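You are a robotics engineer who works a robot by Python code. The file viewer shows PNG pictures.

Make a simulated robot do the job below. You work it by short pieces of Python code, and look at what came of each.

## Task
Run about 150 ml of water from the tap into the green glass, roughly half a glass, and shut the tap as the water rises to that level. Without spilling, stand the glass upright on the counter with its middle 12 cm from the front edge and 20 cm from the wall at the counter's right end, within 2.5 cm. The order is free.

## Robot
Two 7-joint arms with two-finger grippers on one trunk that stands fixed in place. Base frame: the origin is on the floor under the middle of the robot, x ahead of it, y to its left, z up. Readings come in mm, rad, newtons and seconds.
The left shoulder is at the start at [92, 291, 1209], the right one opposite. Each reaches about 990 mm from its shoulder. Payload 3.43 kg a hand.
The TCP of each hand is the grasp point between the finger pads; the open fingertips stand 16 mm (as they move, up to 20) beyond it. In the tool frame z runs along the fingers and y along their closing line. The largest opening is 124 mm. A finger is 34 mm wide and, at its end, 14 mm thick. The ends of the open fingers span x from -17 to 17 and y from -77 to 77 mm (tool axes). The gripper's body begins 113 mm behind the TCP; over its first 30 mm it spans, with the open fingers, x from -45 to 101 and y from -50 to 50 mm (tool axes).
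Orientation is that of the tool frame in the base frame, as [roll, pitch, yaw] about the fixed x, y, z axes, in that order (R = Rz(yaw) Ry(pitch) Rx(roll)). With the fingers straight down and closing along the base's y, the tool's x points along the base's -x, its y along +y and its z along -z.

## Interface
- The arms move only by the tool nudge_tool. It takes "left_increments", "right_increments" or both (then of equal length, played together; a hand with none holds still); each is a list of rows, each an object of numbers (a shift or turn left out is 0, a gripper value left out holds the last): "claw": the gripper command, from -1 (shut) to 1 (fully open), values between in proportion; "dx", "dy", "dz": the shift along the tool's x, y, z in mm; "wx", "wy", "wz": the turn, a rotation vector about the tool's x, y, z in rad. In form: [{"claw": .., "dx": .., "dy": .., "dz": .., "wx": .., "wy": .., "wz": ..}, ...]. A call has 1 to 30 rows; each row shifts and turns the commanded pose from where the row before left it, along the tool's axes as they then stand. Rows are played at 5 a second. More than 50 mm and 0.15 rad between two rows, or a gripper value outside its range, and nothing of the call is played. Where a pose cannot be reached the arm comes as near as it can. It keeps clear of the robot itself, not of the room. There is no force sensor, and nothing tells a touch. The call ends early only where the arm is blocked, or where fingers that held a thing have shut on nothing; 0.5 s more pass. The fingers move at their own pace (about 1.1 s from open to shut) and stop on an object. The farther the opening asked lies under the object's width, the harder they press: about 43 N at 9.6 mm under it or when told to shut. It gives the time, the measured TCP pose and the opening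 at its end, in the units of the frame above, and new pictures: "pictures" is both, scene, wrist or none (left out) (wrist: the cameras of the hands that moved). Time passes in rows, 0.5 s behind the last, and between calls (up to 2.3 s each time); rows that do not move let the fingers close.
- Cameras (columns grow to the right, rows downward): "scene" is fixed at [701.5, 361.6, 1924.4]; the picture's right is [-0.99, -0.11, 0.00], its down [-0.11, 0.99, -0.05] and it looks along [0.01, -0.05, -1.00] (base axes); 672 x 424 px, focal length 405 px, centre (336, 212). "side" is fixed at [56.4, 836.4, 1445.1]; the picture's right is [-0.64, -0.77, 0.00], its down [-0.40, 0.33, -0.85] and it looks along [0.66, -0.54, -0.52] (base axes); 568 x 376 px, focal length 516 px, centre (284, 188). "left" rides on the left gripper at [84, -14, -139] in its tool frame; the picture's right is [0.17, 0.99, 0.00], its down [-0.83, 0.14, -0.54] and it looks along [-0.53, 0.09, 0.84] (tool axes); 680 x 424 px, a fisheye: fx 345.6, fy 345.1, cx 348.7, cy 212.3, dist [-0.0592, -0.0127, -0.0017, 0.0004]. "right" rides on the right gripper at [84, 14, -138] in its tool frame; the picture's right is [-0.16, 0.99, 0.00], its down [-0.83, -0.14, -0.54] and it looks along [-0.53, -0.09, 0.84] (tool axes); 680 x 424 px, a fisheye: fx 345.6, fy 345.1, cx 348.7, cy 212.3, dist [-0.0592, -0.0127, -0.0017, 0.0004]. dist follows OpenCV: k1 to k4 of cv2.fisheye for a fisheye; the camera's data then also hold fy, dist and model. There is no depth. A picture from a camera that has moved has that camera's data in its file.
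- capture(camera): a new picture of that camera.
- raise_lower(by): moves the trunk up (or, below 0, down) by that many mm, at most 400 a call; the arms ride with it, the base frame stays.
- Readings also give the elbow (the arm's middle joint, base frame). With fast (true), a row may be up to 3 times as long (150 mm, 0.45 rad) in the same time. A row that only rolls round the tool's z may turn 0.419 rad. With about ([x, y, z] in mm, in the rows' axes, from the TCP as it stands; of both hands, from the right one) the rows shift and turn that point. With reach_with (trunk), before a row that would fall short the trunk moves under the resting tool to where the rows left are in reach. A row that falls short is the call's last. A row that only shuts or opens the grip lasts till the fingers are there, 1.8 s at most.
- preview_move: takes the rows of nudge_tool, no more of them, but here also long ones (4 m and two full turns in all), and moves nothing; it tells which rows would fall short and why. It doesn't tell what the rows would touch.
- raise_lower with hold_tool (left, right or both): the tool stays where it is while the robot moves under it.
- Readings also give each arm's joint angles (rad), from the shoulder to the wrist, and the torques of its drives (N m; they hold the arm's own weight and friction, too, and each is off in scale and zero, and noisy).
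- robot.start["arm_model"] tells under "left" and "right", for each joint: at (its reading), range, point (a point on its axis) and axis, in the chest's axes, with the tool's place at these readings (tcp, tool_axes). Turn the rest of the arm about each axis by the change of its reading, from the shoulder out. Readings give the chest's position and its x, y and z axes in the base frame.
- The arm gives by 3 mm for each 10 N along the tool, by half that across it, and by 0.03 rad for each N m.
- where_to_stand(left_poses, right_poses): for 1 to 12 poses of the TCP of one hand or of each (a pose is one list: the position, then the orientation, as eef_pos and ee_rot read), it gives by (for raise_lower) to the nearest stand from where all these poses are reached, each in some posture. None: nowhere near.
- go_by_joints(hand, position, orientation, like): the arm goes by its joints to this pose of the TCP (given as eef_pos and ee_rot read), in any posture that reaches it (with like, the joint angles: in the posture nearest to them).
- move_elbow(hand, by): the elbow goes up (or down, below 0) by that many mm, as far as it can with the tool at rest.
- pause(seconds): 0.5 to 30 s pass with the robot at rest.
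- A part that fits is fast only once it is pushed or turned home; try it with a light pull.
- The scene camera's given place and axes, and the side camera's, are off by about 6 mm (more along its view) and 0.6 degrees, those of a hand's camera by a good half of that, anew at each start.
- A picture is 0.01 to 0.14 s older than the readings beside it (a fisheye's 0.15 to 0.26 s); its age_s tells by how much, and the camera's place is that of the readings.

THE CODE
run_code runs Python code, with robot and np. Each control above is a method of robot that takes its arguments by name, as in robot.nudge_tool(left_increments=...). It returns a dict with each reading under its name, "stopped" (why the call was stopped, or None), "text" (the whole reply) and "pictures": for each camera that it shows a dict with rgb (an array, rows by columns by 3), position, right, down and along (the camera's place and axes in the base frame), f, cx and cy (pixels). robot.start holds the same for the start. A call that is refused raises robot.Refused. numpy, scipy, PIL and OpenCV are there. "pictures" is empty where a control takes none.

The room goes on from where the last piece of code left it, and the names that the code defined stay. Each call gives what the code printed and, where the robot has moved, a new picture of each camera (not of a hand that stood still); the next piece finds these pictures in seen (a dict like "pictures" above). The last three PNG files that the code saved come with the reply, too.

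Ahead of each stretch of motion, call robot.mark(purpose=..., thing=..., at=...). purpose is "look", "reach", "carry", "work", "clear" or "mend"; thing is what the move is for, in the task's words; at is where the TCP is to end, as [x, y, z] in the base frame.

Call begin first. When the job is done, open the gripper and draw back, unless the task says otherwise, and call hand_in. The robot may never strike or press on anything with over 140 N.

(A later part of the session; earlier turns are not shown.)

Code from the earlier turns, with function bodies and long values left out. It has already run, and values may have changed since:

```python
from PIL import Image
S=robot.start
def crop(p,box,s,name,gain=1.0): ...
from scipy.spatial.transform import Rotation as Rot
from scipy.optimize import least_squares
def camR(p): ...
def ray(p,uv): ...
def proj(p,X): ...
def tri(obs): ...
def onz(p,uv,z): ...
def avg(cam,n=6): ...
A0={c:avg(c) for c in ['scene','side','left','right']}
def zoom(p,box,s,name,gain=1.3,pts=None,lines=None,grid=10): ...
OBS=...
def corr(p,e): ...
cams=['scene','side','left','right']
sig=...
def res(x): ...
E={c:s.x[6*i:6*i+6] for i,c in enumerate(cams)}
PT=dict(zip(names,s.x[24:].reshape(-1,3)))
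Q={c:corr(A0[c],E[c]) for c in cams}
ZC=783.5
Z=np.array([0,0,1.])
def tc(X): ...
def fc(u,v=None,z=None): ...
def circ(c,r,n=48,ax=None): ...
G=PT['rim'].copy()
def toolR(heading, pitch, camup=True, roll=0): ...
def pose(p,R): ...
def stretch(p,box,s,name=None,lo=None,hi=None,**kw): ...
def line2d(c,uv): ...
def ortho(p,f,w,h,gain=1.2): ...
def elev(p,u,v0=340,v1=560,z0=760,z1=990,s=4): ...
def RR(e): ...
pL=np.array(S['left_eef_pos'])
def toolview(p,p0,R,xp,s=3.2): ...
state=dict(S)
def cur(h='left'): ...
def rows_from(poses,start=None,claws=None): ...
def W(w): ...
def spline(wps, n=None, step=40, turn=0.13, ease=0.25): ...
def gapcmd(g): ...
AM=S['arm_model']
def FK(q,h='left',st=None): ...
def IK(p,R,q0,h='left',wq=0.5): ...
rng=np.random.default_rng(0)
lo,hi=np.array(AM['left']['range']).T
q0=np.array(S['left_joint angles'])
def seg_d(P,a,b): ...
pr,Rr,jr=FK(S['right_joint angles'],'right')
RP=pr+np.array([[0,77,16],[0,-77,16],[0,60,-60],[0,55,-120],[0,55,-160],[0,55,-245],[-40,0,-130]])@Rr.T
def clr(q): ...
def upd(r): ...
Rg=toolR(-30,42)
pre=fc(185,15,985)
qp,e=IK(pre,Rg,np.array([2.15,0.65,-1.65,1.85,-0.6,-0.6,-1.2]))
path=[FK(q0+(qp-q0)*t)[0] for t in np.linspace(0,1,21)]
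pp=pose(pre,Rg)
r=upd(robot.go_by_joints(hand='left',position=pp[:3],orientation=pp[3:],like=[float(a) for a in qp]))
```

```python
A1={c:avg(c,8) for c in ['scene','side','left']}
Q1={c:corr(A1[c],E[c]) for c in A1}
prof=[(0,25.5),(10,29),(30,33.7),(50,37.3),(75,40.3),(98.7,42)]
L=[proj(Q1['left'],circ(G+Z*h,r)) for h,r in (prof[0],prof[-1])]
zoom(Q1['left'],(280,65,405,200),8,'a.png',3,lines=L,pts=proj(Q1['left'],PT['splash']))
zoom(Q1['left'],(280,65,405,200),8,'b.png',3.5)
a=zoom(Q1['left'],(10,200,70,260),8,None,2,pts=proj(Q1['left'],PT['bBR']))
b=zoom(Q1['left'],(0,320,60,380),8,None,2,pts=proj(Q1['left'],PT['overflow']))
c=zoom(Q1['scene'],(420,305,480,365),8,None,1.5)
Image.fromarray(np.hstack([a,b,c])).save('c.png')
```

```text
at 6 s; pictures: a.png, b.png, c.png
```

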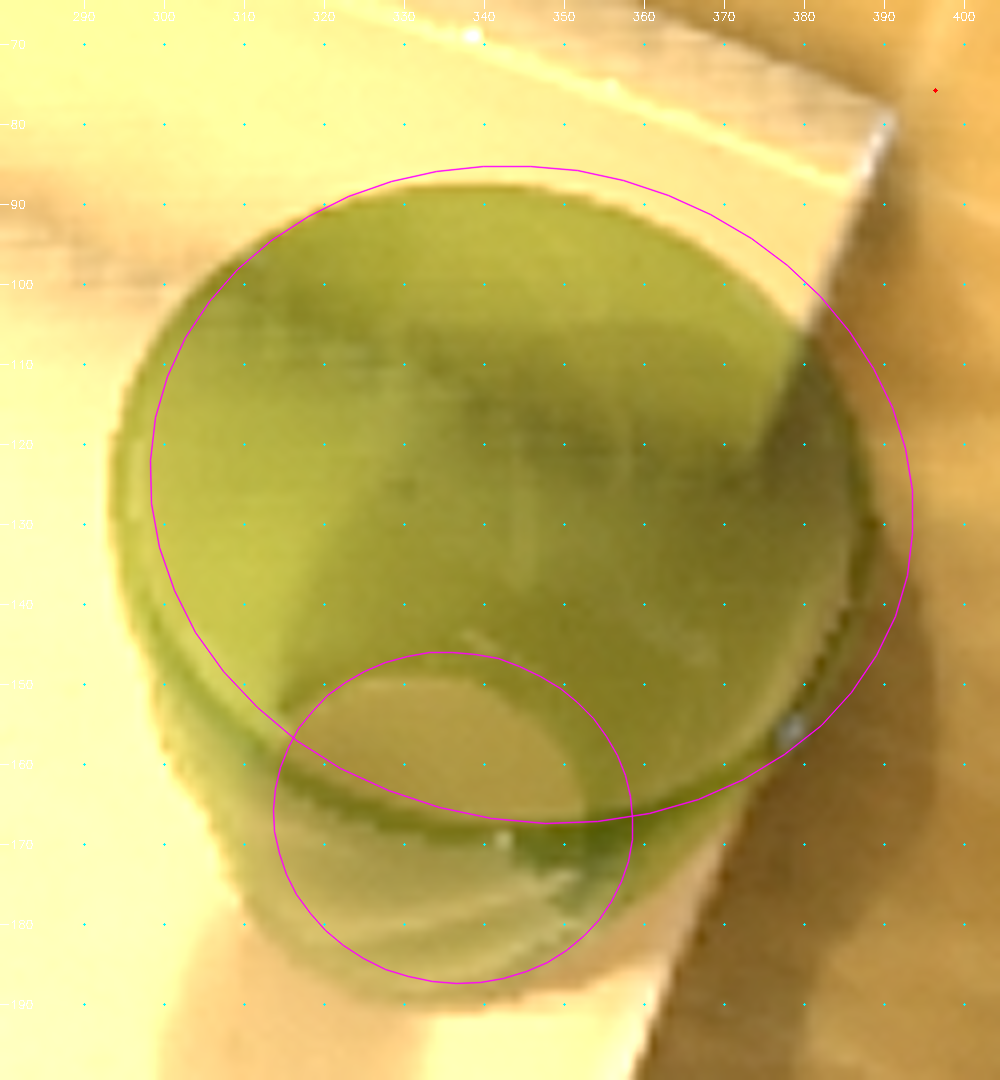

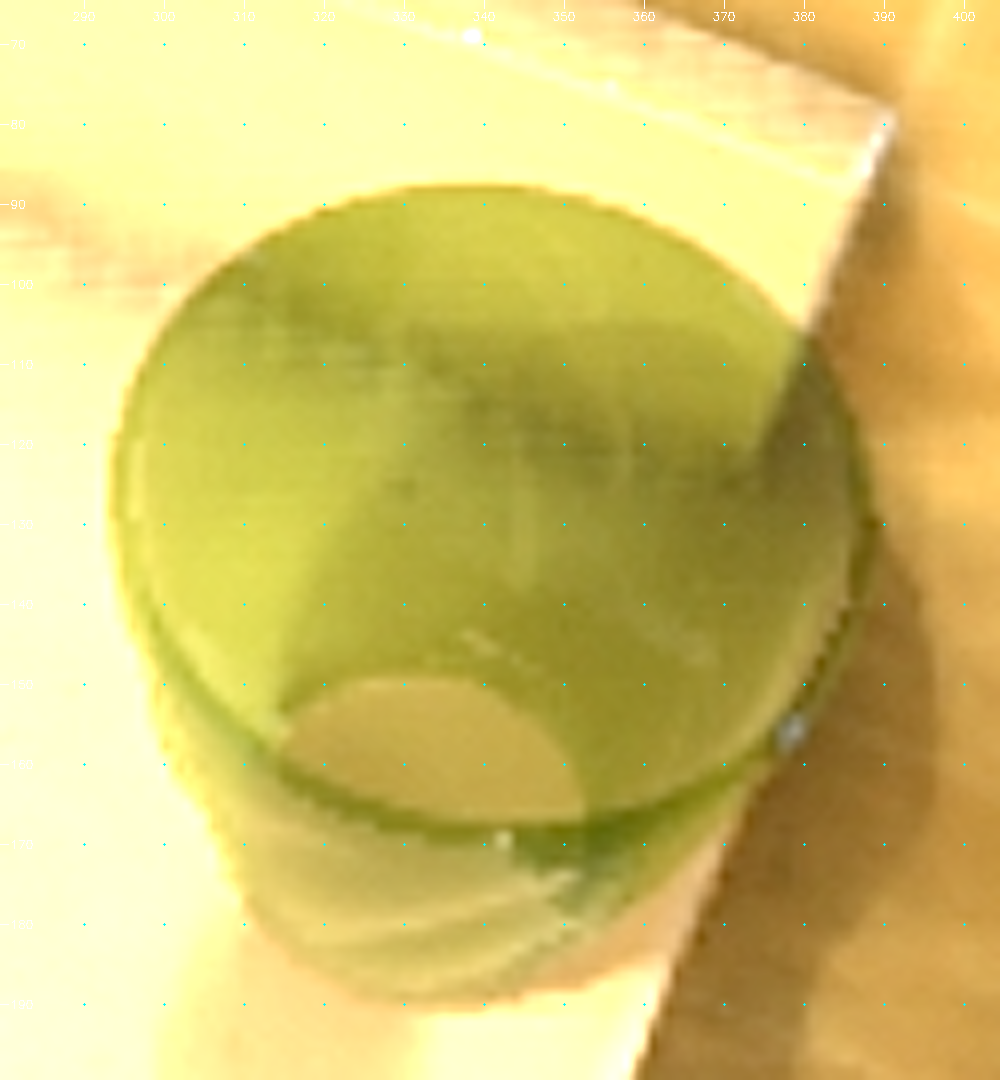

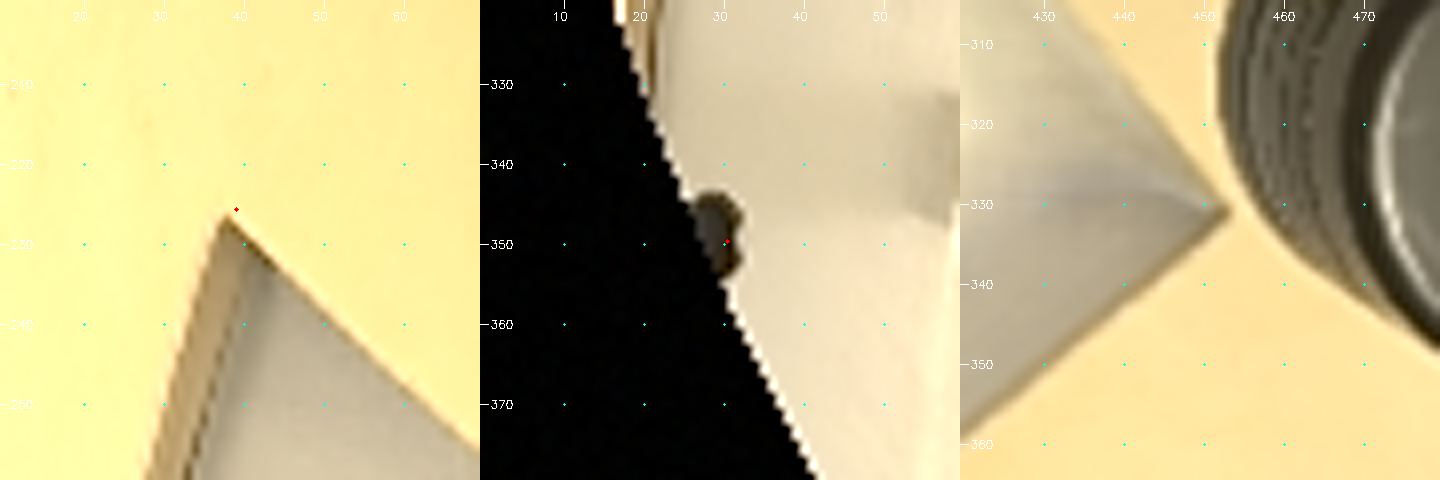

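```python
VW={c:(c,A0[c]) for c in cams}; VW['l1']=('left',A1['left'])
OBS['rim']['l1']=tuple(proj(Q1['left'],PT['rim'])[0]+[-4.8,2.3])
OBS['splash']['l1']=(391.8,78.5); OBS['bBR']['l1']=(37.3,225.8); OBS['overflow']['l1']=(29,348.9)
OBS['bFL']=dict(scene=(453.8,331),left=(414.7,4.5)); PT['bFL']=fc(786,133,ZC)
def bundle():
    global E,PT,Q,EV
    names=list(OBS); hv=[v for v in VW if VW[v][0] in('left','right')]
    def unpack(x):
        E={c:x[6*i:6*i+6] for i,c in enumerate(cams)}; EV={v:x[24+6*i:30+6*i] for i,v in enumerate(hv)}
        X=x[24+6*len(hv):].reshape(-1,3)
        Q={v:corr(p,E[c]+EV.get(v,0)) for v,(c,p) in VW.items()}
        return E,EV,dict(zip(names,X)),Q
    def res(x):
        E,EV,D,Q=unpack(x); r=[]
        for c in cams: r+=list(E[c]/sig[c])
        for v in hv: r+=list(EV[v]/[.4,.4,.4,.0012,.0012,.0012])
        for n in names:
            for v,uv in OBS[n].items(): r+=list((proj(Q[v],D[n])[0]-uv)/0.6)
        for n in['bBR','bBL','speck','bFL']: r.append((D[n][2]-D['bFR'][2])/0.7)
        return np.array(r)
    x0=np.r_[np.ravel([E[c] for c in cams]),np.zeros(6*len(hv)),np.ravel([PT[n] for n in names])]
    s=least_squares(res,x0,x_scale='jac'); E,EV,PT,Q=unpack(s.x)
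    print('cost',s.cost,len(s.fun)-len(x0)); print(E)
    for n in names: print(n,tc(PT[n]))
bundle()
def fitcirc(p,pts,z=None,r=None,x0=None):
    def f(x):
        zz=z if z is not None else x[2]; rr=r if r is not None else x[2]
        X=np.array([onz(p,uv,zz) for uv in pts]); return np.hypot(X[:,0]-x[0],X[:,1]-x[1])-rr
    s=least_squares(f,x0); return s.x,np.abs(s.fun).max()
rimpts=[(338,87.3),(293,125),(389.2,131),(343,170),(310,96.6),(380,105.8),(313,160.5),(373,162.5),(360,91.6)]
x,e=fitcirc(Q['l1'],rimpts,z=PT['rim'][2],x0=[786,31,42]); print(x,e,tc([x[0],x[1],0]))
```

```text
cost 9.794239461878893 42
{'scene': array([-1.197,  0.752, -2.019, -0.   , -0.004, -0.002]), 'side': array([-0.879,  0.958,  3.441,  0.   , -0.004,  0.   ]), 'left': array([ 1.531,  0.879, -4.443, -0.001,  0.003, -0.004]), 'right': array([ 0.57 , -2.496,  3.507,  0.004, -0.002, -0.   ])}
bFR [326.364 135.032 780.946]
bBR [326.848 418.67  781.106]
bBL [790.076 418.514 781.   ]
drain [557.142 222.142 636.808]
overflow [552.03  418.791 737.281]
rim [ 86.019  43.14  879.886]
splash [  0.64   19.331 865.218]
speck [455.072  82.761 781.064]
tip [548.925 396.128 951.91 ]
bFL [790.311 133.946 780.945]
[786.119  32.679  42.469] 0.5234444133904432 [86.22  42.615  0.   ]
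at 6 s; pictures: none, as the robot has not moved
```

```python
ZC=781.3; G=np.array([786.1,32.7,ZC])
def curw():
    p,R=cur(); z=R[:,2]; return np.r_[tc(p),np.degrees(np.arctan2(z[1],z[0])),np.degrees(-np.arcsin(z[2])),0]
def play(ww,claws=None,pictures=None,check=True,**kw):
    rows=rows_from([W(w) for w in ww],claws=claws)
    if check:
        t=robot.preview_move(left_increments=rows)['text']; print('preview:',t)
        if 'row ' in t and 'short' in t and 'no row' not in t: raise RuntimeError(t)
    if pictures: kw['pictures']=pictures
    return upd(robot.nudge_tool(left_increments=rows,**kw))
hdv=np.array([np.cos(np.radians(-30)),np.sin(np.radians(-30)),0])
pg=G+Z*56+3*hdv
wps=[curw(),(*tc(pg-45*hdv+Z*52),-30,42,0),(*tc(pg),-30,42,0)]
allw=spline(wps+[(120,70,900,-25,42,0),(420,300,870,35,42,0),(548,340,740,45,40,0),(548,360,712,45,37,0),(547,300,800,45,38,0),(547,320,960,45,38,0),(547,400,955,45,38,0)],n=30)
print(robot.preview_move(left_increments=rows_from([W(w) for w in allw]))['text'])
ww=spline(wps,step=30)
cl=[gapcmd(g) for g in np.interp(np.arange(len(ww)),[0,len(ww)-3,len(ww)-1],[124,124,108])]
ww=np.vstack([ww,ww[-1],ww[-1],ww[-1]]); cl+=[gapcmd(94),gapcmd(84),gapcmd(76)]
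r=play(ww,cl)
```

```text
every row is in reach
preview: every row is in reach
t 10.0 stopped None TCP [788.3  32.5 837.1] uvz [ 84.5  44.  837.1] hd -30.0 pitch 42.0 ytilt -0.2 gap 82.1
  q [1.937, 0.358, -1.726, 1.401, -0.496, -0.48, -1.33] tau [22.46, -0.48, 8.69, 2.08, 2.59, -0.37, -0.06] elbow [455.1, 398.4, 1126.9] chest [75.4, -0.0, 1220.5]
at 10 s; pictures: scene, left, side
```

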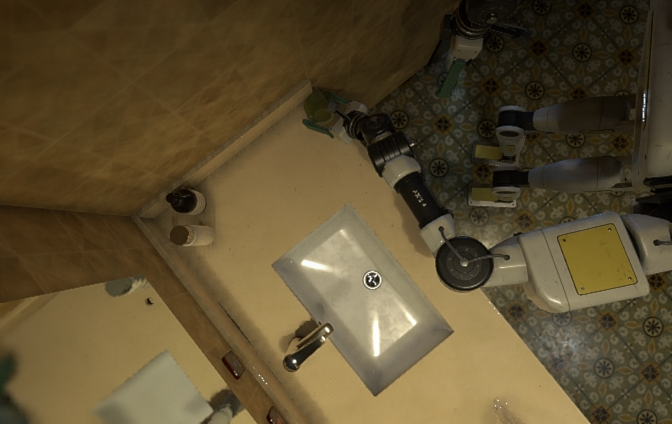

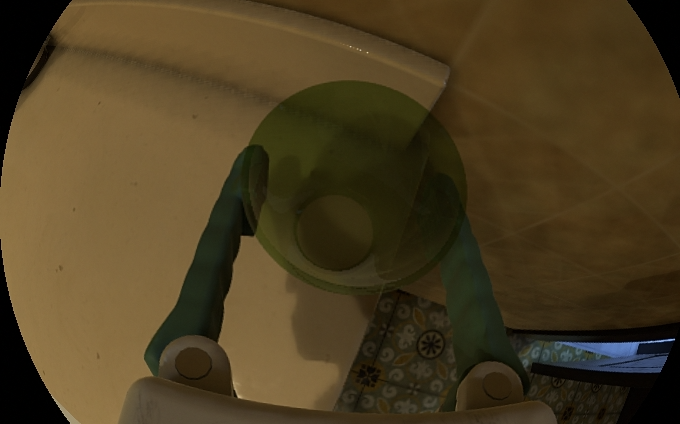

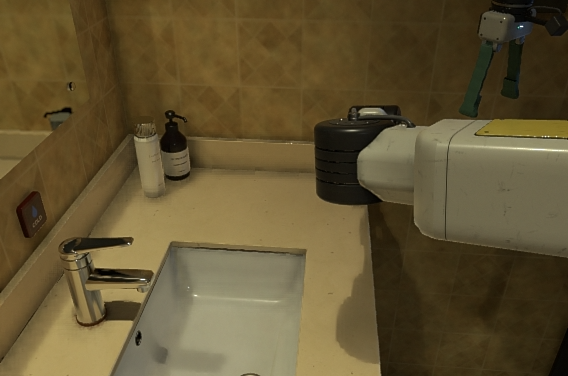

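```python
A2=avg('left',10); Q2=corr(A2,E['left']); st2=dict(state)
L=[proj(Q2,circ(G+Z*h,r)) for h,r in ((0,25.5),(98.7,42.4))]
zoom(Q2,(220,55,490,315),4.5,'a.png',3.2,lines=L,pts=proj(Q2,PT['splash']),grid=20)
zoom(Q2,(220,55,490,315),4.5,'b.png',4,grid=20)
```

```text
at 10 s; pictures: a.png, b.png
```

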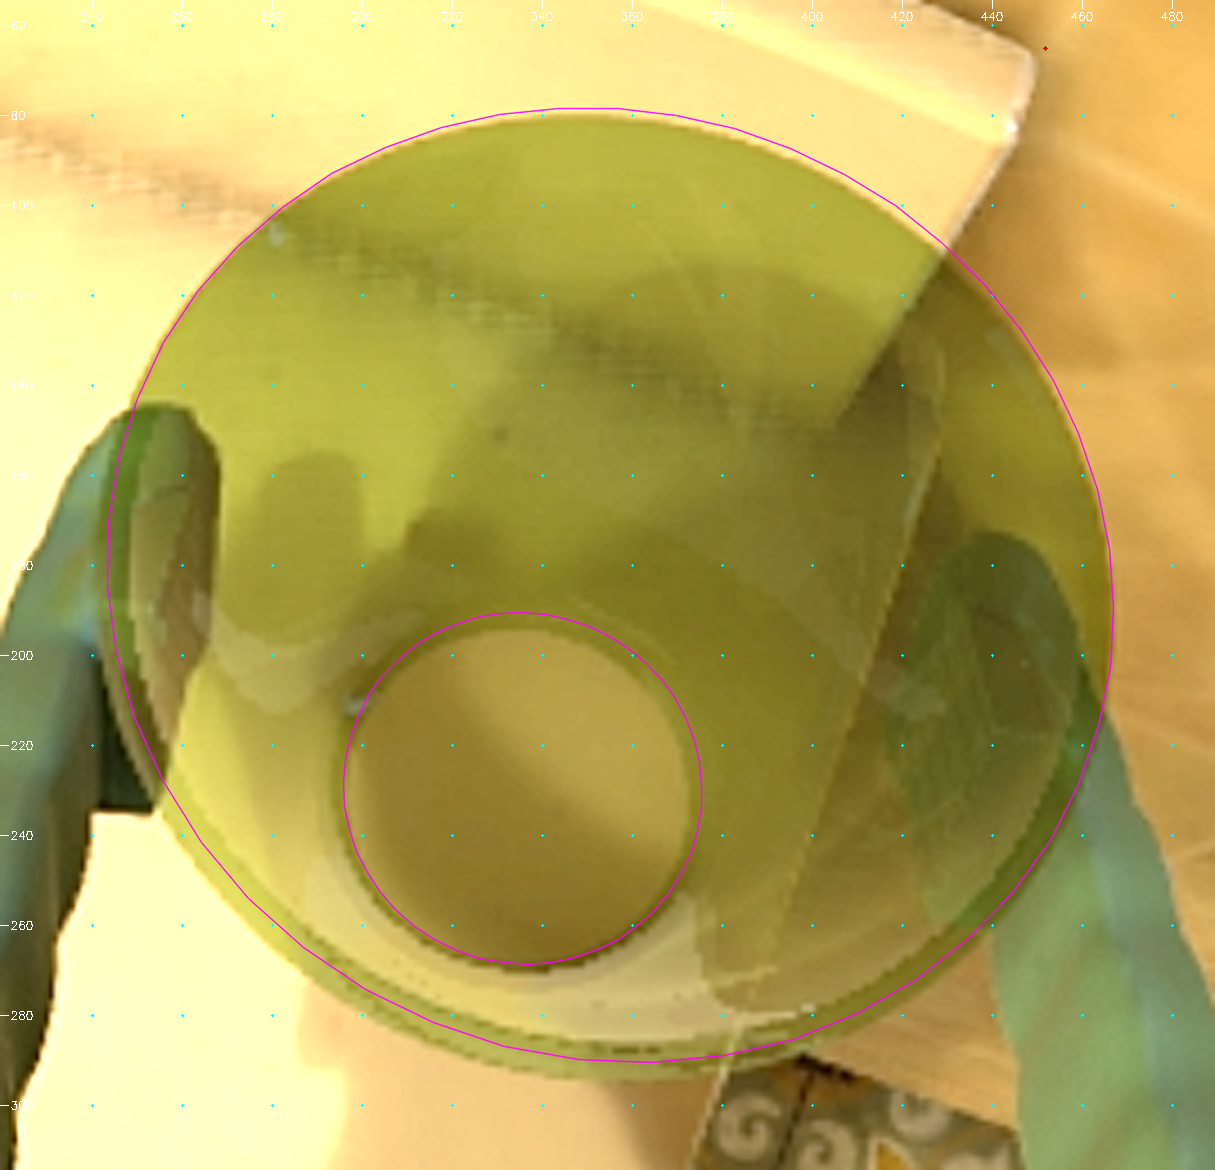

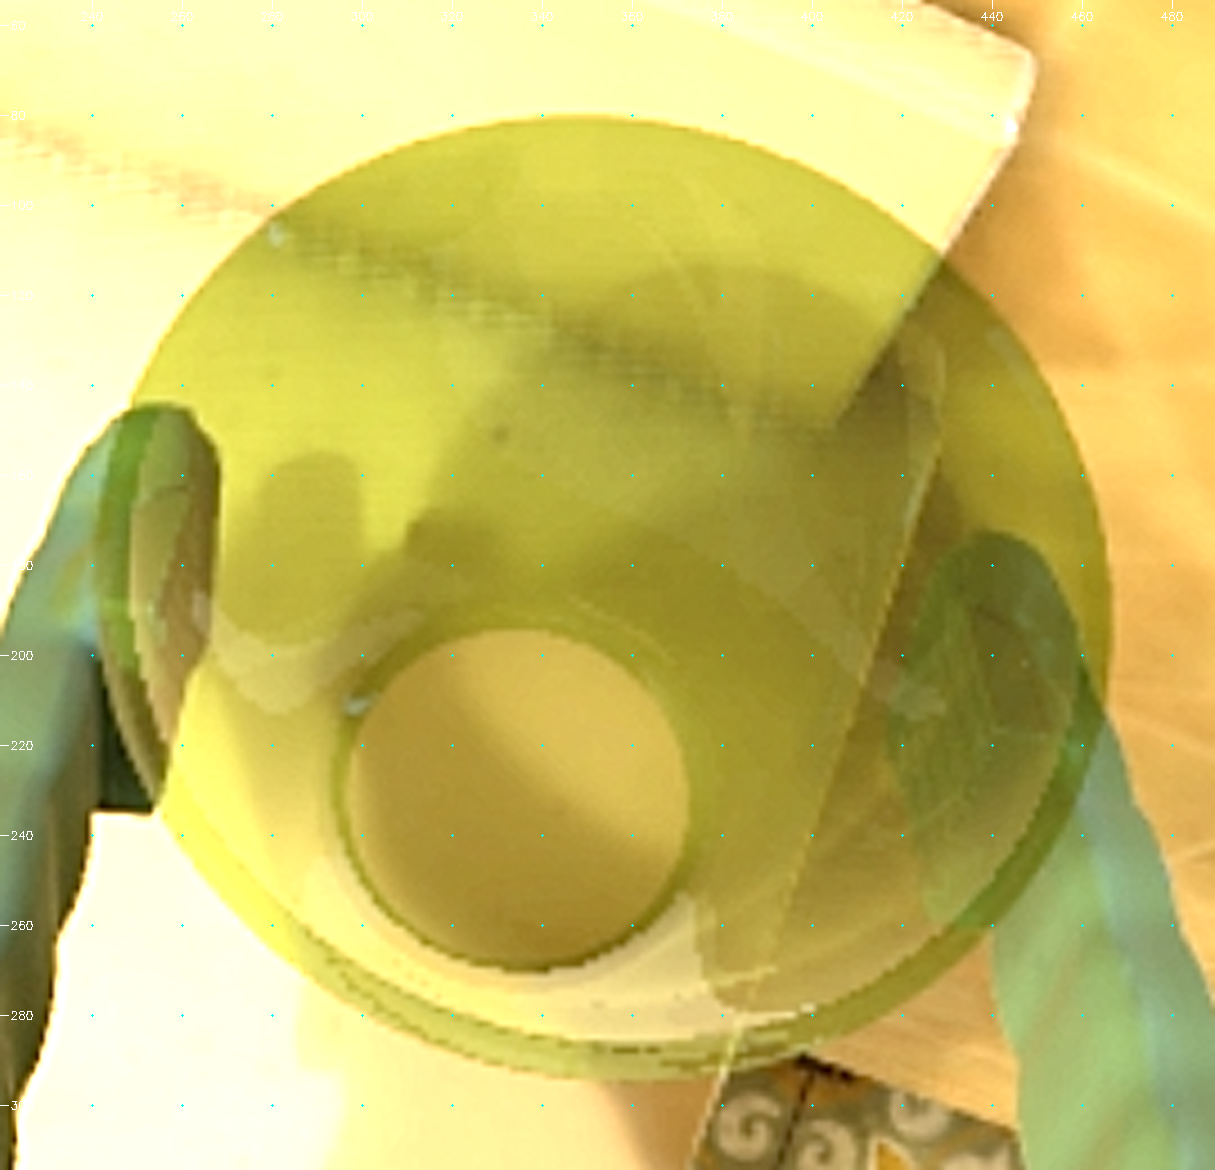

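```python
rimpts=[(350,79.8),(280,102),(248.7,144),(241,185),(256,235.5),(286,270),(360,294.5),(399,288.7),(440,260),(467,190),(429,112)]
x,e=fitcirc(Q2,rimpts,z=ZC+98.7,x0=[786,31,42]); print(x,e)
basepts=[(335,194),(297,230),(373,232),(338,270),(310,203),(364,257)]
for zz in(0,4,8):
    x2,e=fitcirc(Q2,basepts,z=ZC+zz,x0=[786,31,24]); print(zz,x2,e)
robot.mark(purpose='carry',thing='green glass',at=[float(a) for a in fc(549,360,710)])
w0=curw()
wps=[w0,(100,54,878,-28,42,0),(260,170,900,2,42,0),(450,270,875,33,42,0),(535,305,795,44,42,0),(549,345,745,45.2,42,0)]
ww=spline(wps,step=38); print(ww.round())
r=play(ww,[gapcmd(73)]+[None]*(len(ww)-1))
```

```text
[785.198  33.662  42.601] 0.37528166234160665
0 [784.758  33.706  24.49 ] 0.2666542146176596
4 [784.133  34.355  24.032] 0.26165885923889576
8 [783.507  35.004  23.573] 0.2566635016607357
[[ 88.  46. 849. -30.  42.   0.]
 [ 95.  51. 873. -29.  42.   0.]
 [122.  70. 886. -24.  42.   0.]
 [150.  91. 892. -19.  42.   0.]
 [179. 113. 896. -13.  42.   0.]
 [208. 134. 898.  -8.  42.   0.]
 [237. 155. 900.  -2.  42.   0.]
 [268. 175. 900.   3.  42.   0.]
 [299. 193. 899.   9.  42.   0.]
 [330. 210. 896.  14.  42.   0.]
 [362. 227. 893.  19.  42.   0.]
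 [394. 243. 887.  24.  42.   0.]
 [426. 259. 881.  29.  42.   0.]
 [457. 273. 872.  34.  42.   0.]
 [487. 283. 854.  38.  42.   0.]
 [512. 291. 829.  41.  42.   0.]
 [532. 302. 801.  44.  42.   0.]
 [543. 320. 773.  45.  42.   0.]
 [548. 337. 754.  45.  42.   0.]
 [549. 345. 745.  45.  42.   0.]]
preview: every row is in reach
t 11.8 stopped stopped in row 8 (left hand): the held thing left the tool; the commanded pose is now the measured one TCP [755.7 224.7 899.1] uvz [243.1 157.4 899.1] hd -1.5 pitch 42.0 ytilt 0.3 gap 73.3
  q [2.012, 0.656, -1.623, 1.758, -0.911, -0.819, -0.764] tau [20.81, -1.01, 8.94, 1.33, 1.62, -1.1, 0.03] elbow [414.6, 500.8, 1165.2] chest [74.7, 0.4, 1219.4]
at 12 s; pictures: scene, left, side
```

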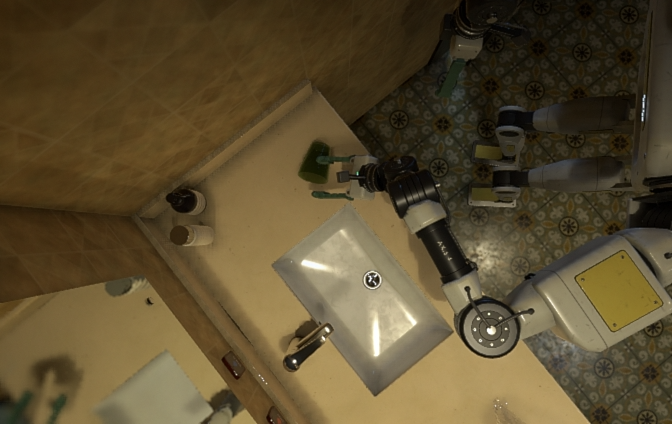

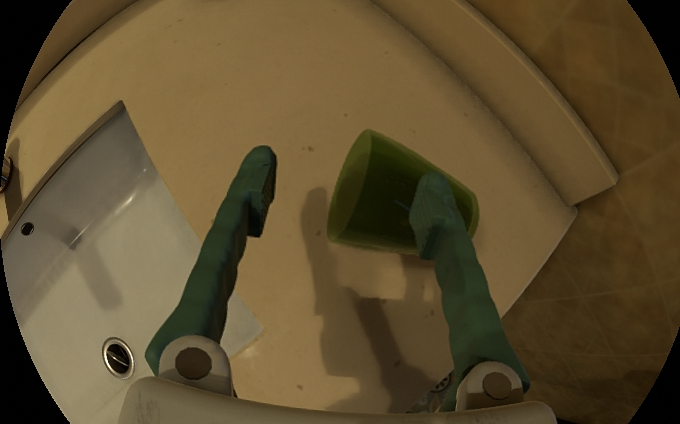

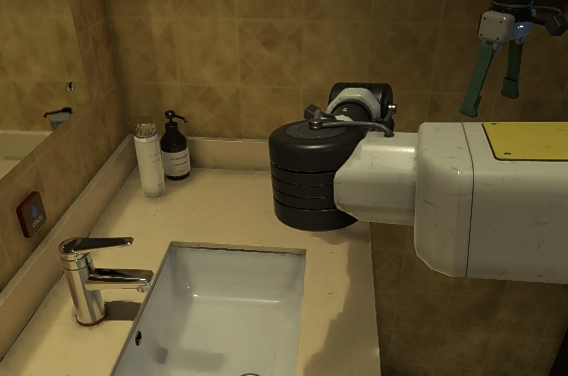

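```python
s0=seen['left']['rgb'].astype(float)
A3={c:avg(c,8) for c in ['left','scene','side']}
Q3={c:corr(A3[c],E[c]) for c in A3}
a=zoom(s0,(300,105,500,285),3.5,None,2.5,grid=20); b=zoom(Q3['left'],(300,105,500,285),3.5,None,2.5,grid=20)
Image.fromarray(np.hstack([a,b])).save('a.png')
zoom(Q3['scene'],(270,110,370,210),9,'b.png',1.8)
zoom(Q3['left'],(0,0,680,424),2,'c.png',2,grid=0)
```

```text
at 13 s; pictures: a.png, b.png, c.png
```

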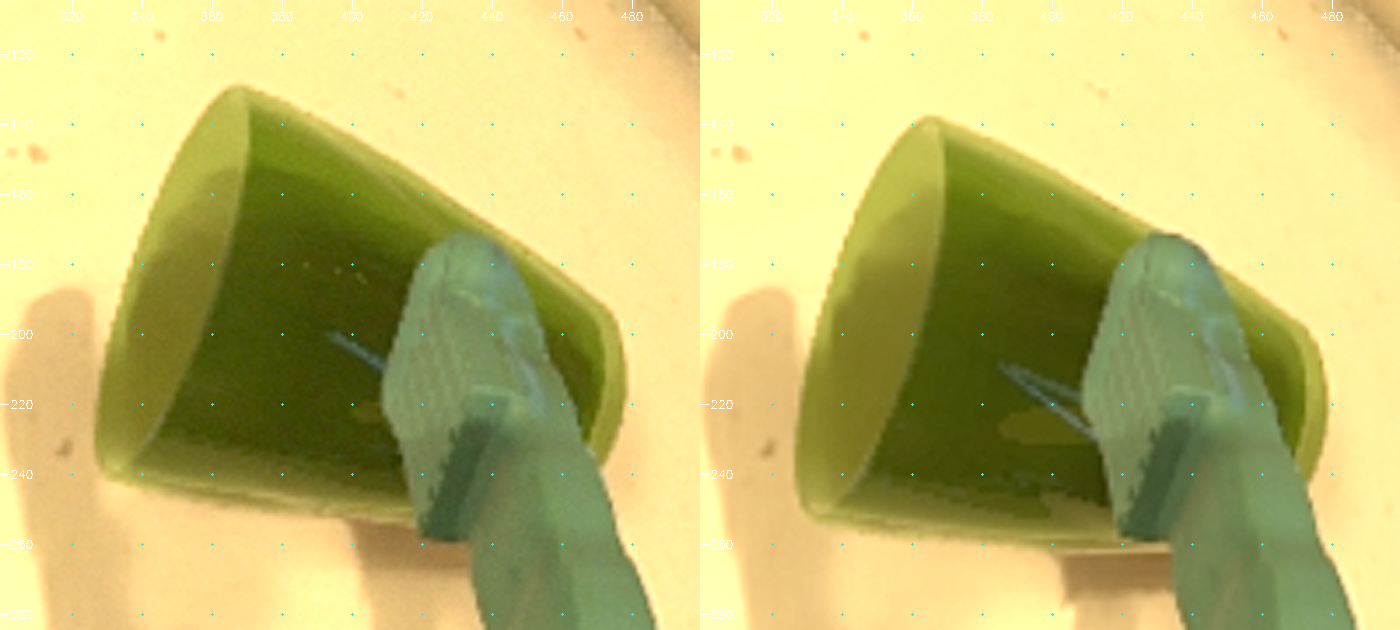

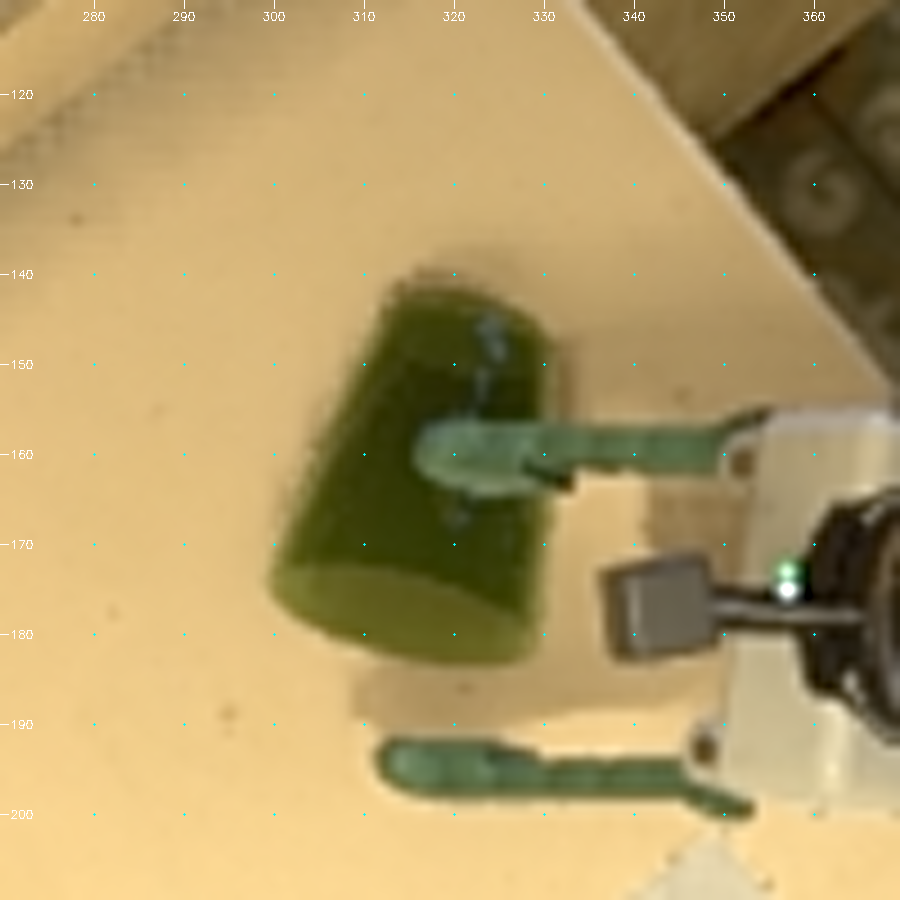

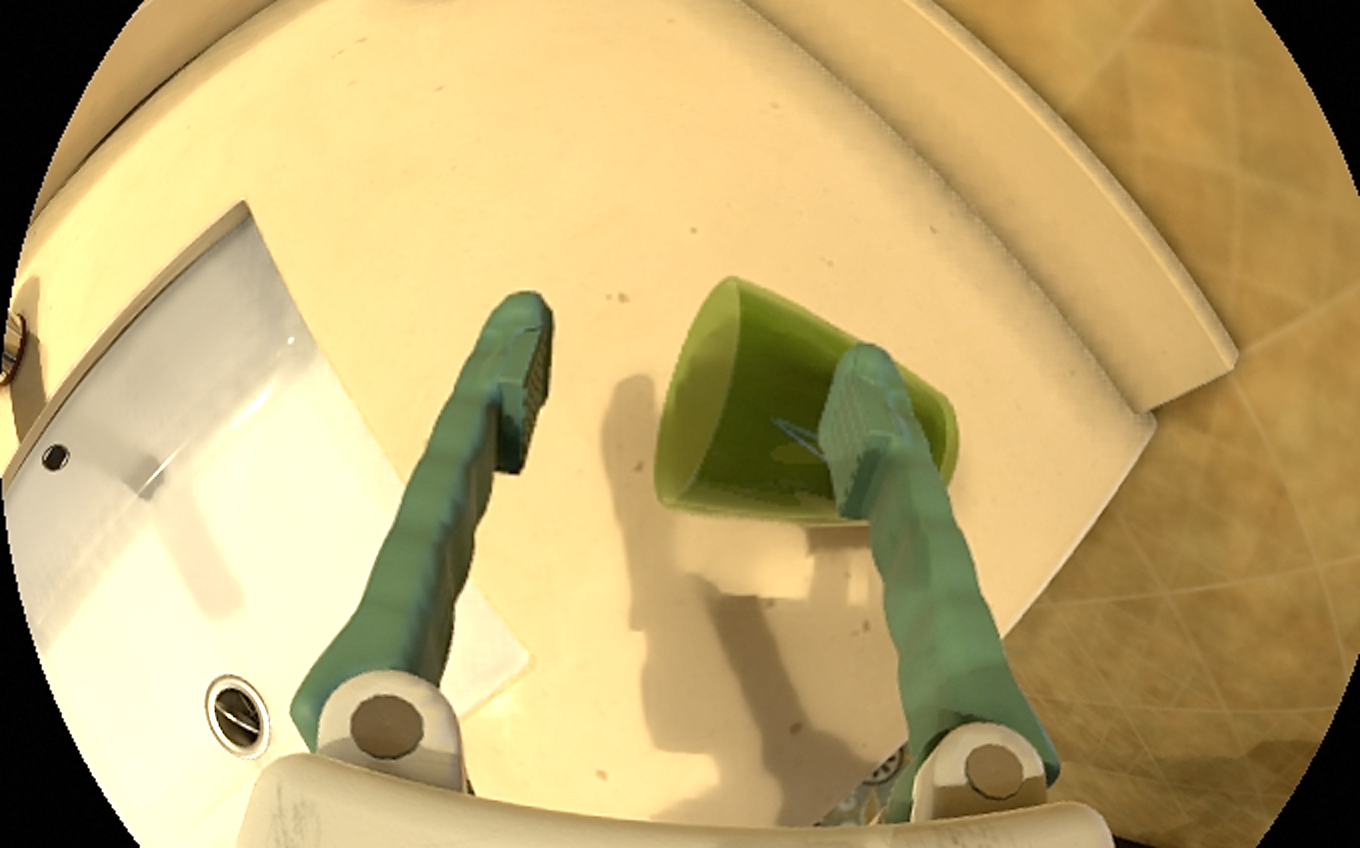

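```python
p=robot.capture(camera='left')['pictures']['left']
a=zoom(Q3['left'],(300,105,500,285),3.5,None,2.5,grid=20); b=zoom(p,(300,105,500,285),3.5,None,2.5,grid=20)
Image.fromarray(np.hstack([a,b])).save('a.png')
zoom(Q3['left'],(315,125,490,275),7,'b.png',2.5)
```

```text
at 13 s; pictures: a.png, b.png
```

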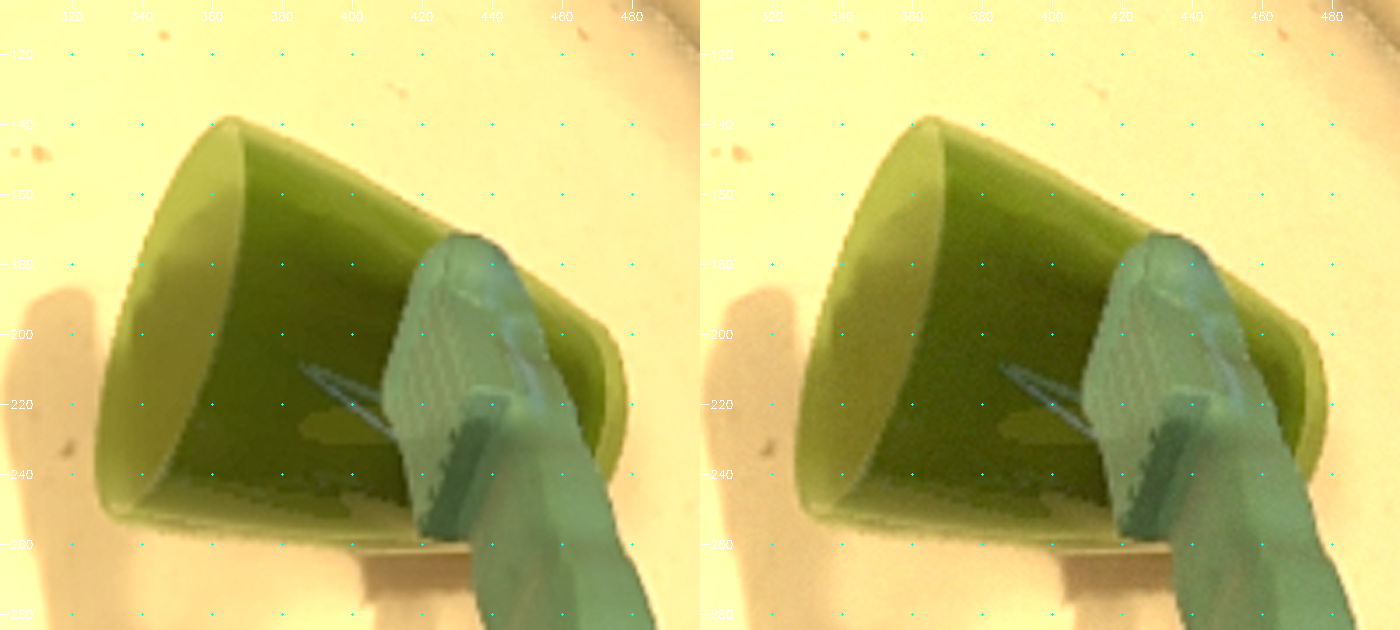

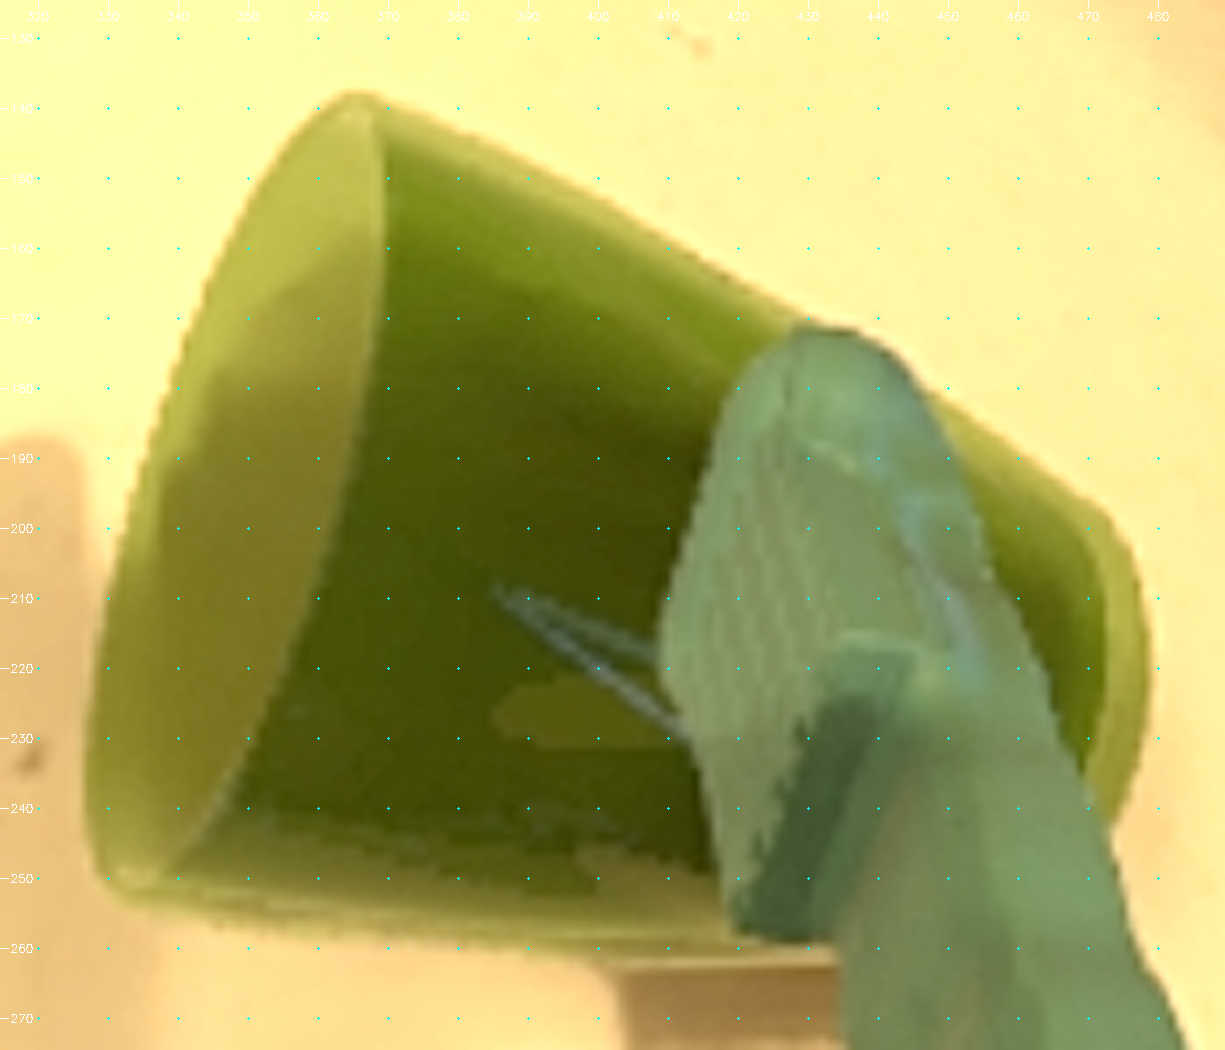

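```python
p3=Q3['left']
rimp=[(365.5,137.6),(357,143.5),(350,153.5),(343,168.5),(336.5,186),(331,205),(327.5,222),(326.5,238),(328,248.5),(332,253.5)]
rimin=[(370,158),(368,178),(363.5,200),(355,224),(346,242)]
sil=[(380,143),(400,153),(420,165.3),(452,184),(468,195),(350,256),(380,259),(400,260.3),(430,261)]
basep=[(477.5,210),(479,220),(477.5,231),(473.5,241)]
def axv(yaw,el): return np.array([np.cos(yaw)*np.cos(el),np.sin(yaw)*np.cos(el),np.sin(el)])
def cdist(p,c,r,ax,pts):
    uv=proj(p,circ(c,r,360,ax)); out=[]
    for q in pts:
        i=np.argmin(np.linalg.norm(uv[:-1]-q,axis=1)); t=uv[(i+1)%360]-uv[(i-1)%360]; t/=np.linalg.norm(t)
        out.append(t[0]*(q[1]-uv[i,1])-t[1]*(q[0]-uv[i,0]))
    return out
scr=[(299.6,175),(310,172),(328.8,181.3),(320,183.5),(306,180.3)]
def f(x):
    c=x[:3];a=axv(x[3],x[4])
    return np.r_[cdist(p3,c,42.6,a,rimp),np.array(cdist(p3,c,41,a,rimin))*.7,cdist(p3,c-97.5*a,26,a,basep),np.array(cdist(Q3['scene'],c,42.3,a,scr))*.4]
s=least_squares(f,[785,220,823,np.radians(78),.15]); x=s.x; print(x[:3],np.degrees(x[3:]),s.fun.round(1))
Cr=x[:3];Ax=axv(x[3],x[4]); print('rim',tc(Cr),'base',tc(Cr-98.7*Ax),Cr-98.7*Ax)
for uv in sil:
    o,d=ray(p3,uv); n=np.cross(Ax,d); rr=(o-Cr)@n/np.linalg.norm(n)
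    M=np.c_[Ax,-d,n]; t=np.linalg.solve(M,o-Cr); print(uv,'h %.1f r %.1f'%(98.7+t[0],rr))
a=zoom(p3,(205,135,295,250),7,None,4.5); b=zoom(p3,(395,160,485,275),7,None,3.5)
Image.fromarray(np.hstack([a,b])).save('a.png')
a=zoom(A1['left'],(165,135,255,250),7,None,4.5); b=zoom(A1['left'],(435,170,525,285),7,None,3.5)
Image.fromarray(np.hstack([a,b])).save('b.png')
pp,RR3=cur()
Image.fromarray(np.hstack([toolview(p3,pp,RR3,17),toolview(Q2,np.array(st2['left_eef_pos']),RR(st2['left_ee_rot']),17)])[300:]).save('c.png')
```

```text
[784.089 216.6   827.177] [84.504 11.421] [ 0.1 -0.2 -0.  -0.3 -0.2  0.1  0.4  0.3  0.1 -0.4 -0.5 -0.4  0.2  0.3  0.5 -0.2  0.3  0.3 -0.3 -0.2 -0.1 -0.1  0.   0.1]
rim [217.257 171.689 827.177] base [155.975  96.828 807.632] [774.823 120.299 807.632]
(380, 143) h 88.3 r -42.3
(400, 153) h 71.7 r -40.4
(420, 165.3) h 53.4 r -36.9
(452, 184) h 21.7 r -32.0
(468, 195) h 3.6 r -28.3
(350, 256) h 85.9 r 41.0
(380, 259) h 63.0 r 38.1
(400, 260.3) h 46.8 r 35.7
(430, 261) h 20.8 r 30.9
at 13 s; pictures: a.png, b.png, c.png
```

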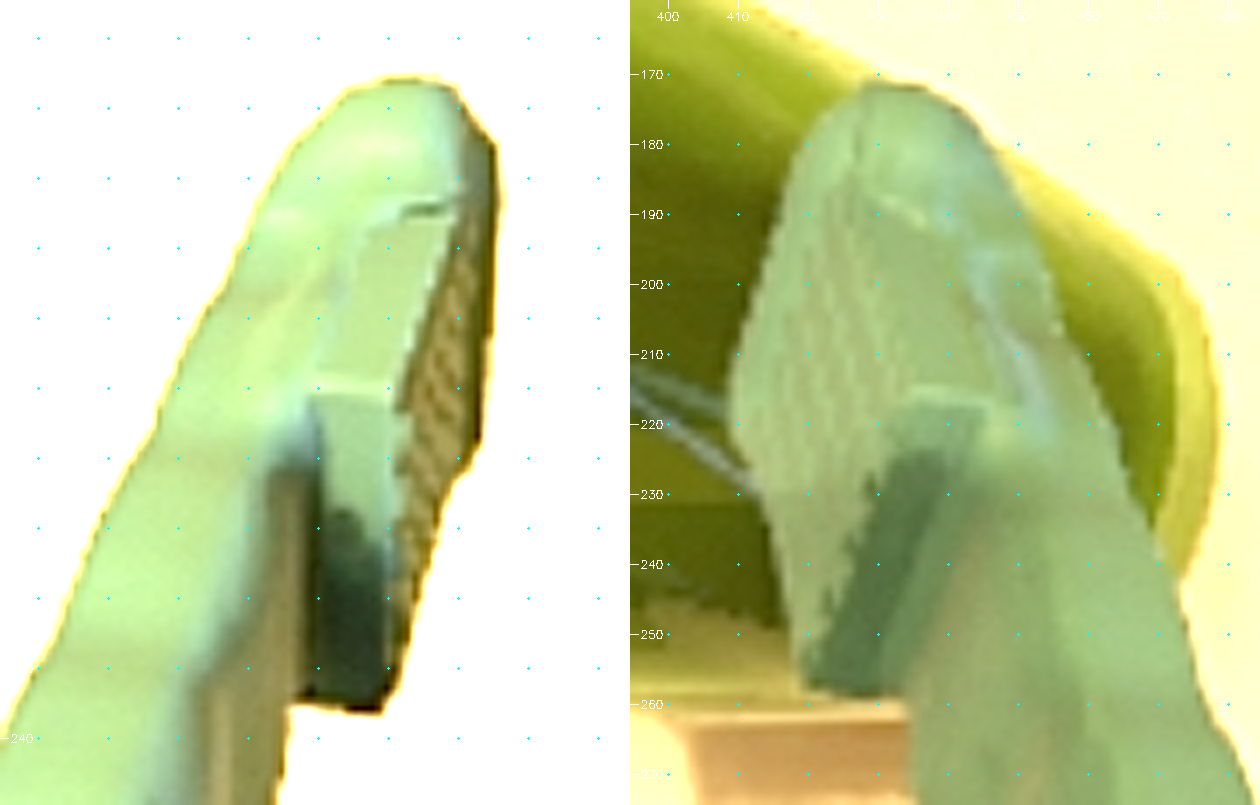

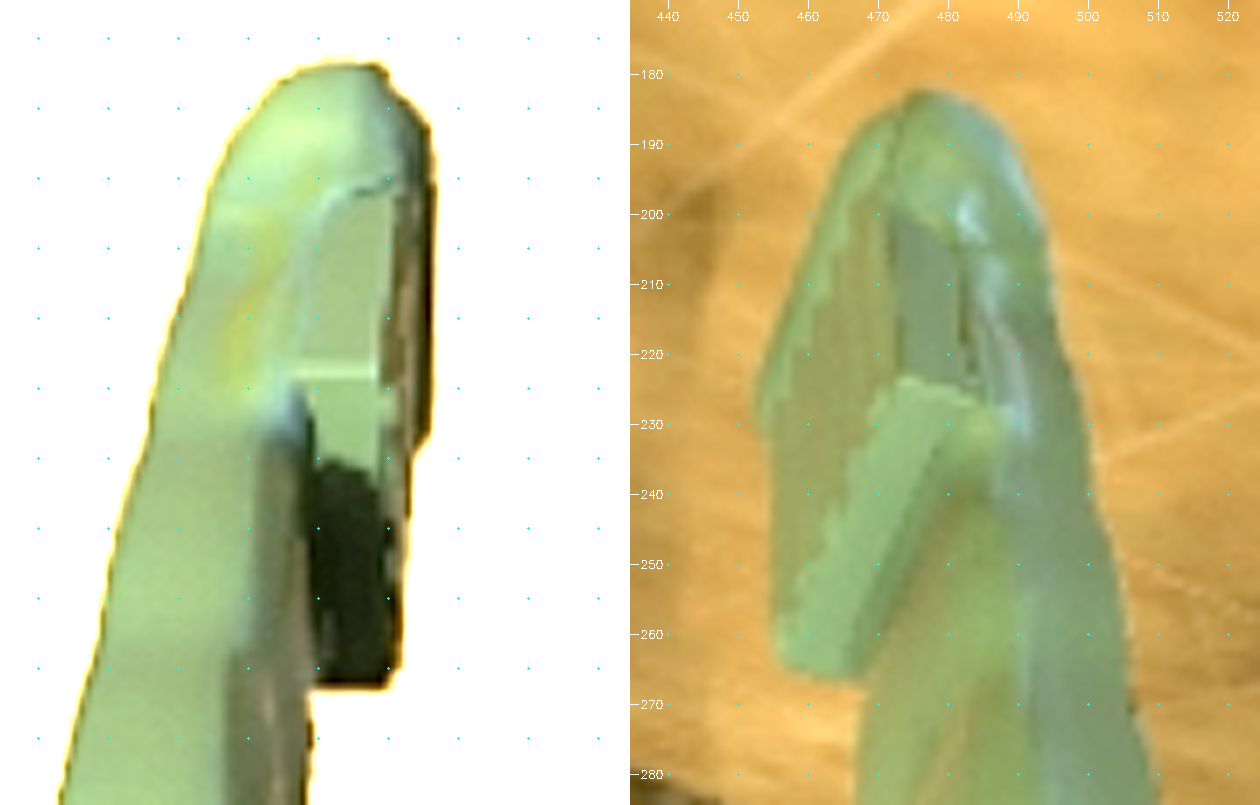

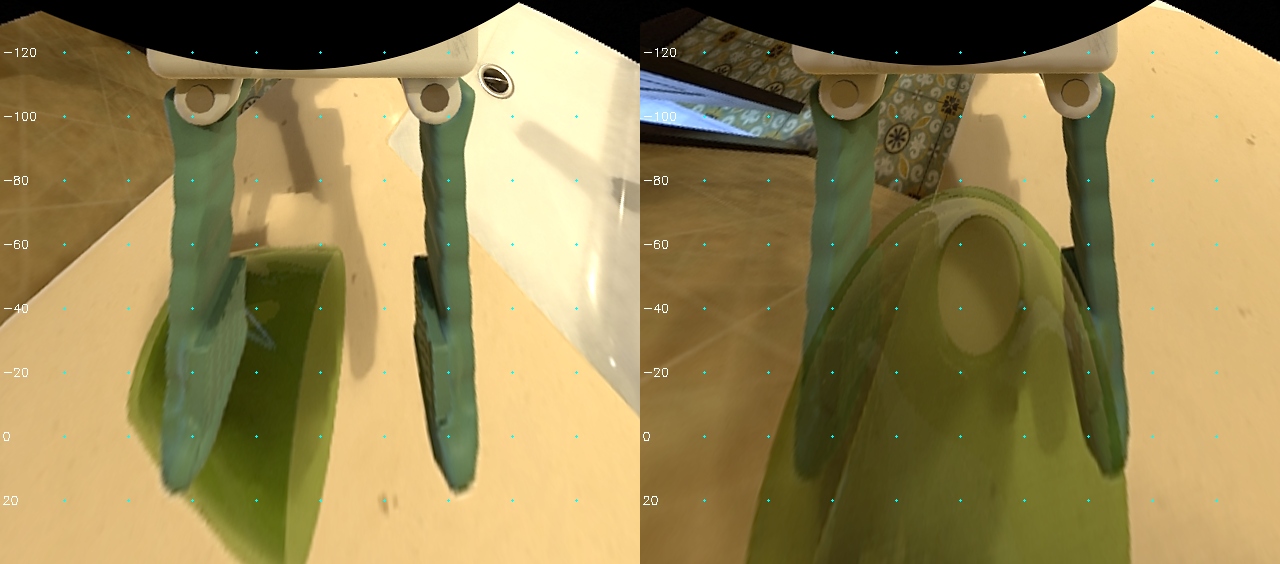

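```python
# gap in the earlier picture, from the finger outline
def edge_at(p,row,c0,c1):
    g=p['rgb'][row-1:row+2,c0:c1,0].mean(0); d=np.abs(np.diff(g)); i=np.argmax(d); w=d[max(i-2,0):i+3]; return c0+.5+(np.arange(max(i-2,0),max(i-2,0)+len(w))*w).sum()/w.sum()
for row in (175,200,230):
    print(row,[round(edge_at(p,row,*c),1) for p,c in ((A1['left'],(170,200)),(A2,(195,237)),(A3['left'],(200,245)))])
for row in (240,260):
    print(row,[round(edge_at(p,row,*c),1) for p,c in ((A1['left'],(492,520)),(A2,(465,495)),(A3['left'],(465,495)))])
Ax=axv(np.radians(84.8),np.radians(10)); Cb=np.array([779.5,168.5,816.8])-49.3*Ax
def lying(pfin,tilt,h,d):
    R=toolR(84.8,pfin+80); T=Rot.from_rotvec(Ax*np.radians(tilt)).as_matrix(); R=T@R
    fw=R[:,2]-(R[:,2]@Ax)*Ax; fw/=np.linalg.norm(fw)
    return Cb+h*Ax+d*fw,R
qc=np.array(state['left_joint angles'])
for pf in (35,42,50):
  for tilt in (0,-8,-15):
    p,R=lying(pf,tilt,55,10)
    q,e=IK(p,R,qc)
    print(pf,tilt,p.round(),R[:,2].round(2),q,round(e,1),robot.where_to_stand(left_poses=[pose(p,R),pose(p-50*R[:,2],R)])['by'])
```

```text
175 [np.float64(190.6), np.float64(228.2), np.float64(235.8)]
200 [np.float64(183.8), np.float64(216.3), np.float64(223.0)]
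230 [np.float64(176.8), np.float64(203.5), np.float64(208.7)]
240 [np.float64(500.7), np.float64(476.1), np.float64(474.8)]
260 [np.float64(505.3), np.float64(481.8), np.float64(477.5)]
35 0 [780. 176. 808.] [-0.04 -0.42 -0.91] [ 2.089  0.07  -2.389  0.435 -0.685  1.053  0.791] 0.0 -300.0
35 -8 [782. 176. 808.] [ 0.08 -0.43 -0.9 ] [ 2.027  0.167 -1.792  0.468 -1.108  0.551  0.274] 0.0 -300.0
35 -15 [783. 176. 808.] [ 0.17 -0.44 -0.88] [ 1.851  0.293 -1.135  0.645 -1.251 -0.035  0.019] 0.0 -300.0
42 0 [780. 176. 808.] [-0.05 -0.53 -0.85] [ 2.052  0.113 -2.354  0.407 -0.572  1.133  0.829] 0.0 -300.0
42 -8 [782. 176. 808.] [ 0.05 -0.54 -0.84] [ 2.028  0.202 -1.928  0.493 -0.947  0.77   0.371] 0.0 -300.0
42 -15 [783. 176. 808.] [ 0.14 -0.55 -0.82] [ 1.887  0.279 -1.271  0.522 -1.211  0.233 -0.034] 0.0 -300.0
50 0 [780. 176. 808.] [-0.06 -0.64 -0.77] [ 1.987  0.145 -2.328  0.333 -0.373  1.249  0.938] 0.0 -300.0
50 -8 [782. 176. 808.] [ 0.03 -0.65 -0.76] [ 2.005  0.225 -2.039  0.473 -0.731  0.985  0.498] 0.0 -300.0
50 -15 [783. 176. 808.] [ 0.11 -0.66 -0.74] [ 1.947  0.292 -1.683  0.525 -0.966  0.705  0.159] 0.0 -300.0
at 13 s; pictures: scene, side
```

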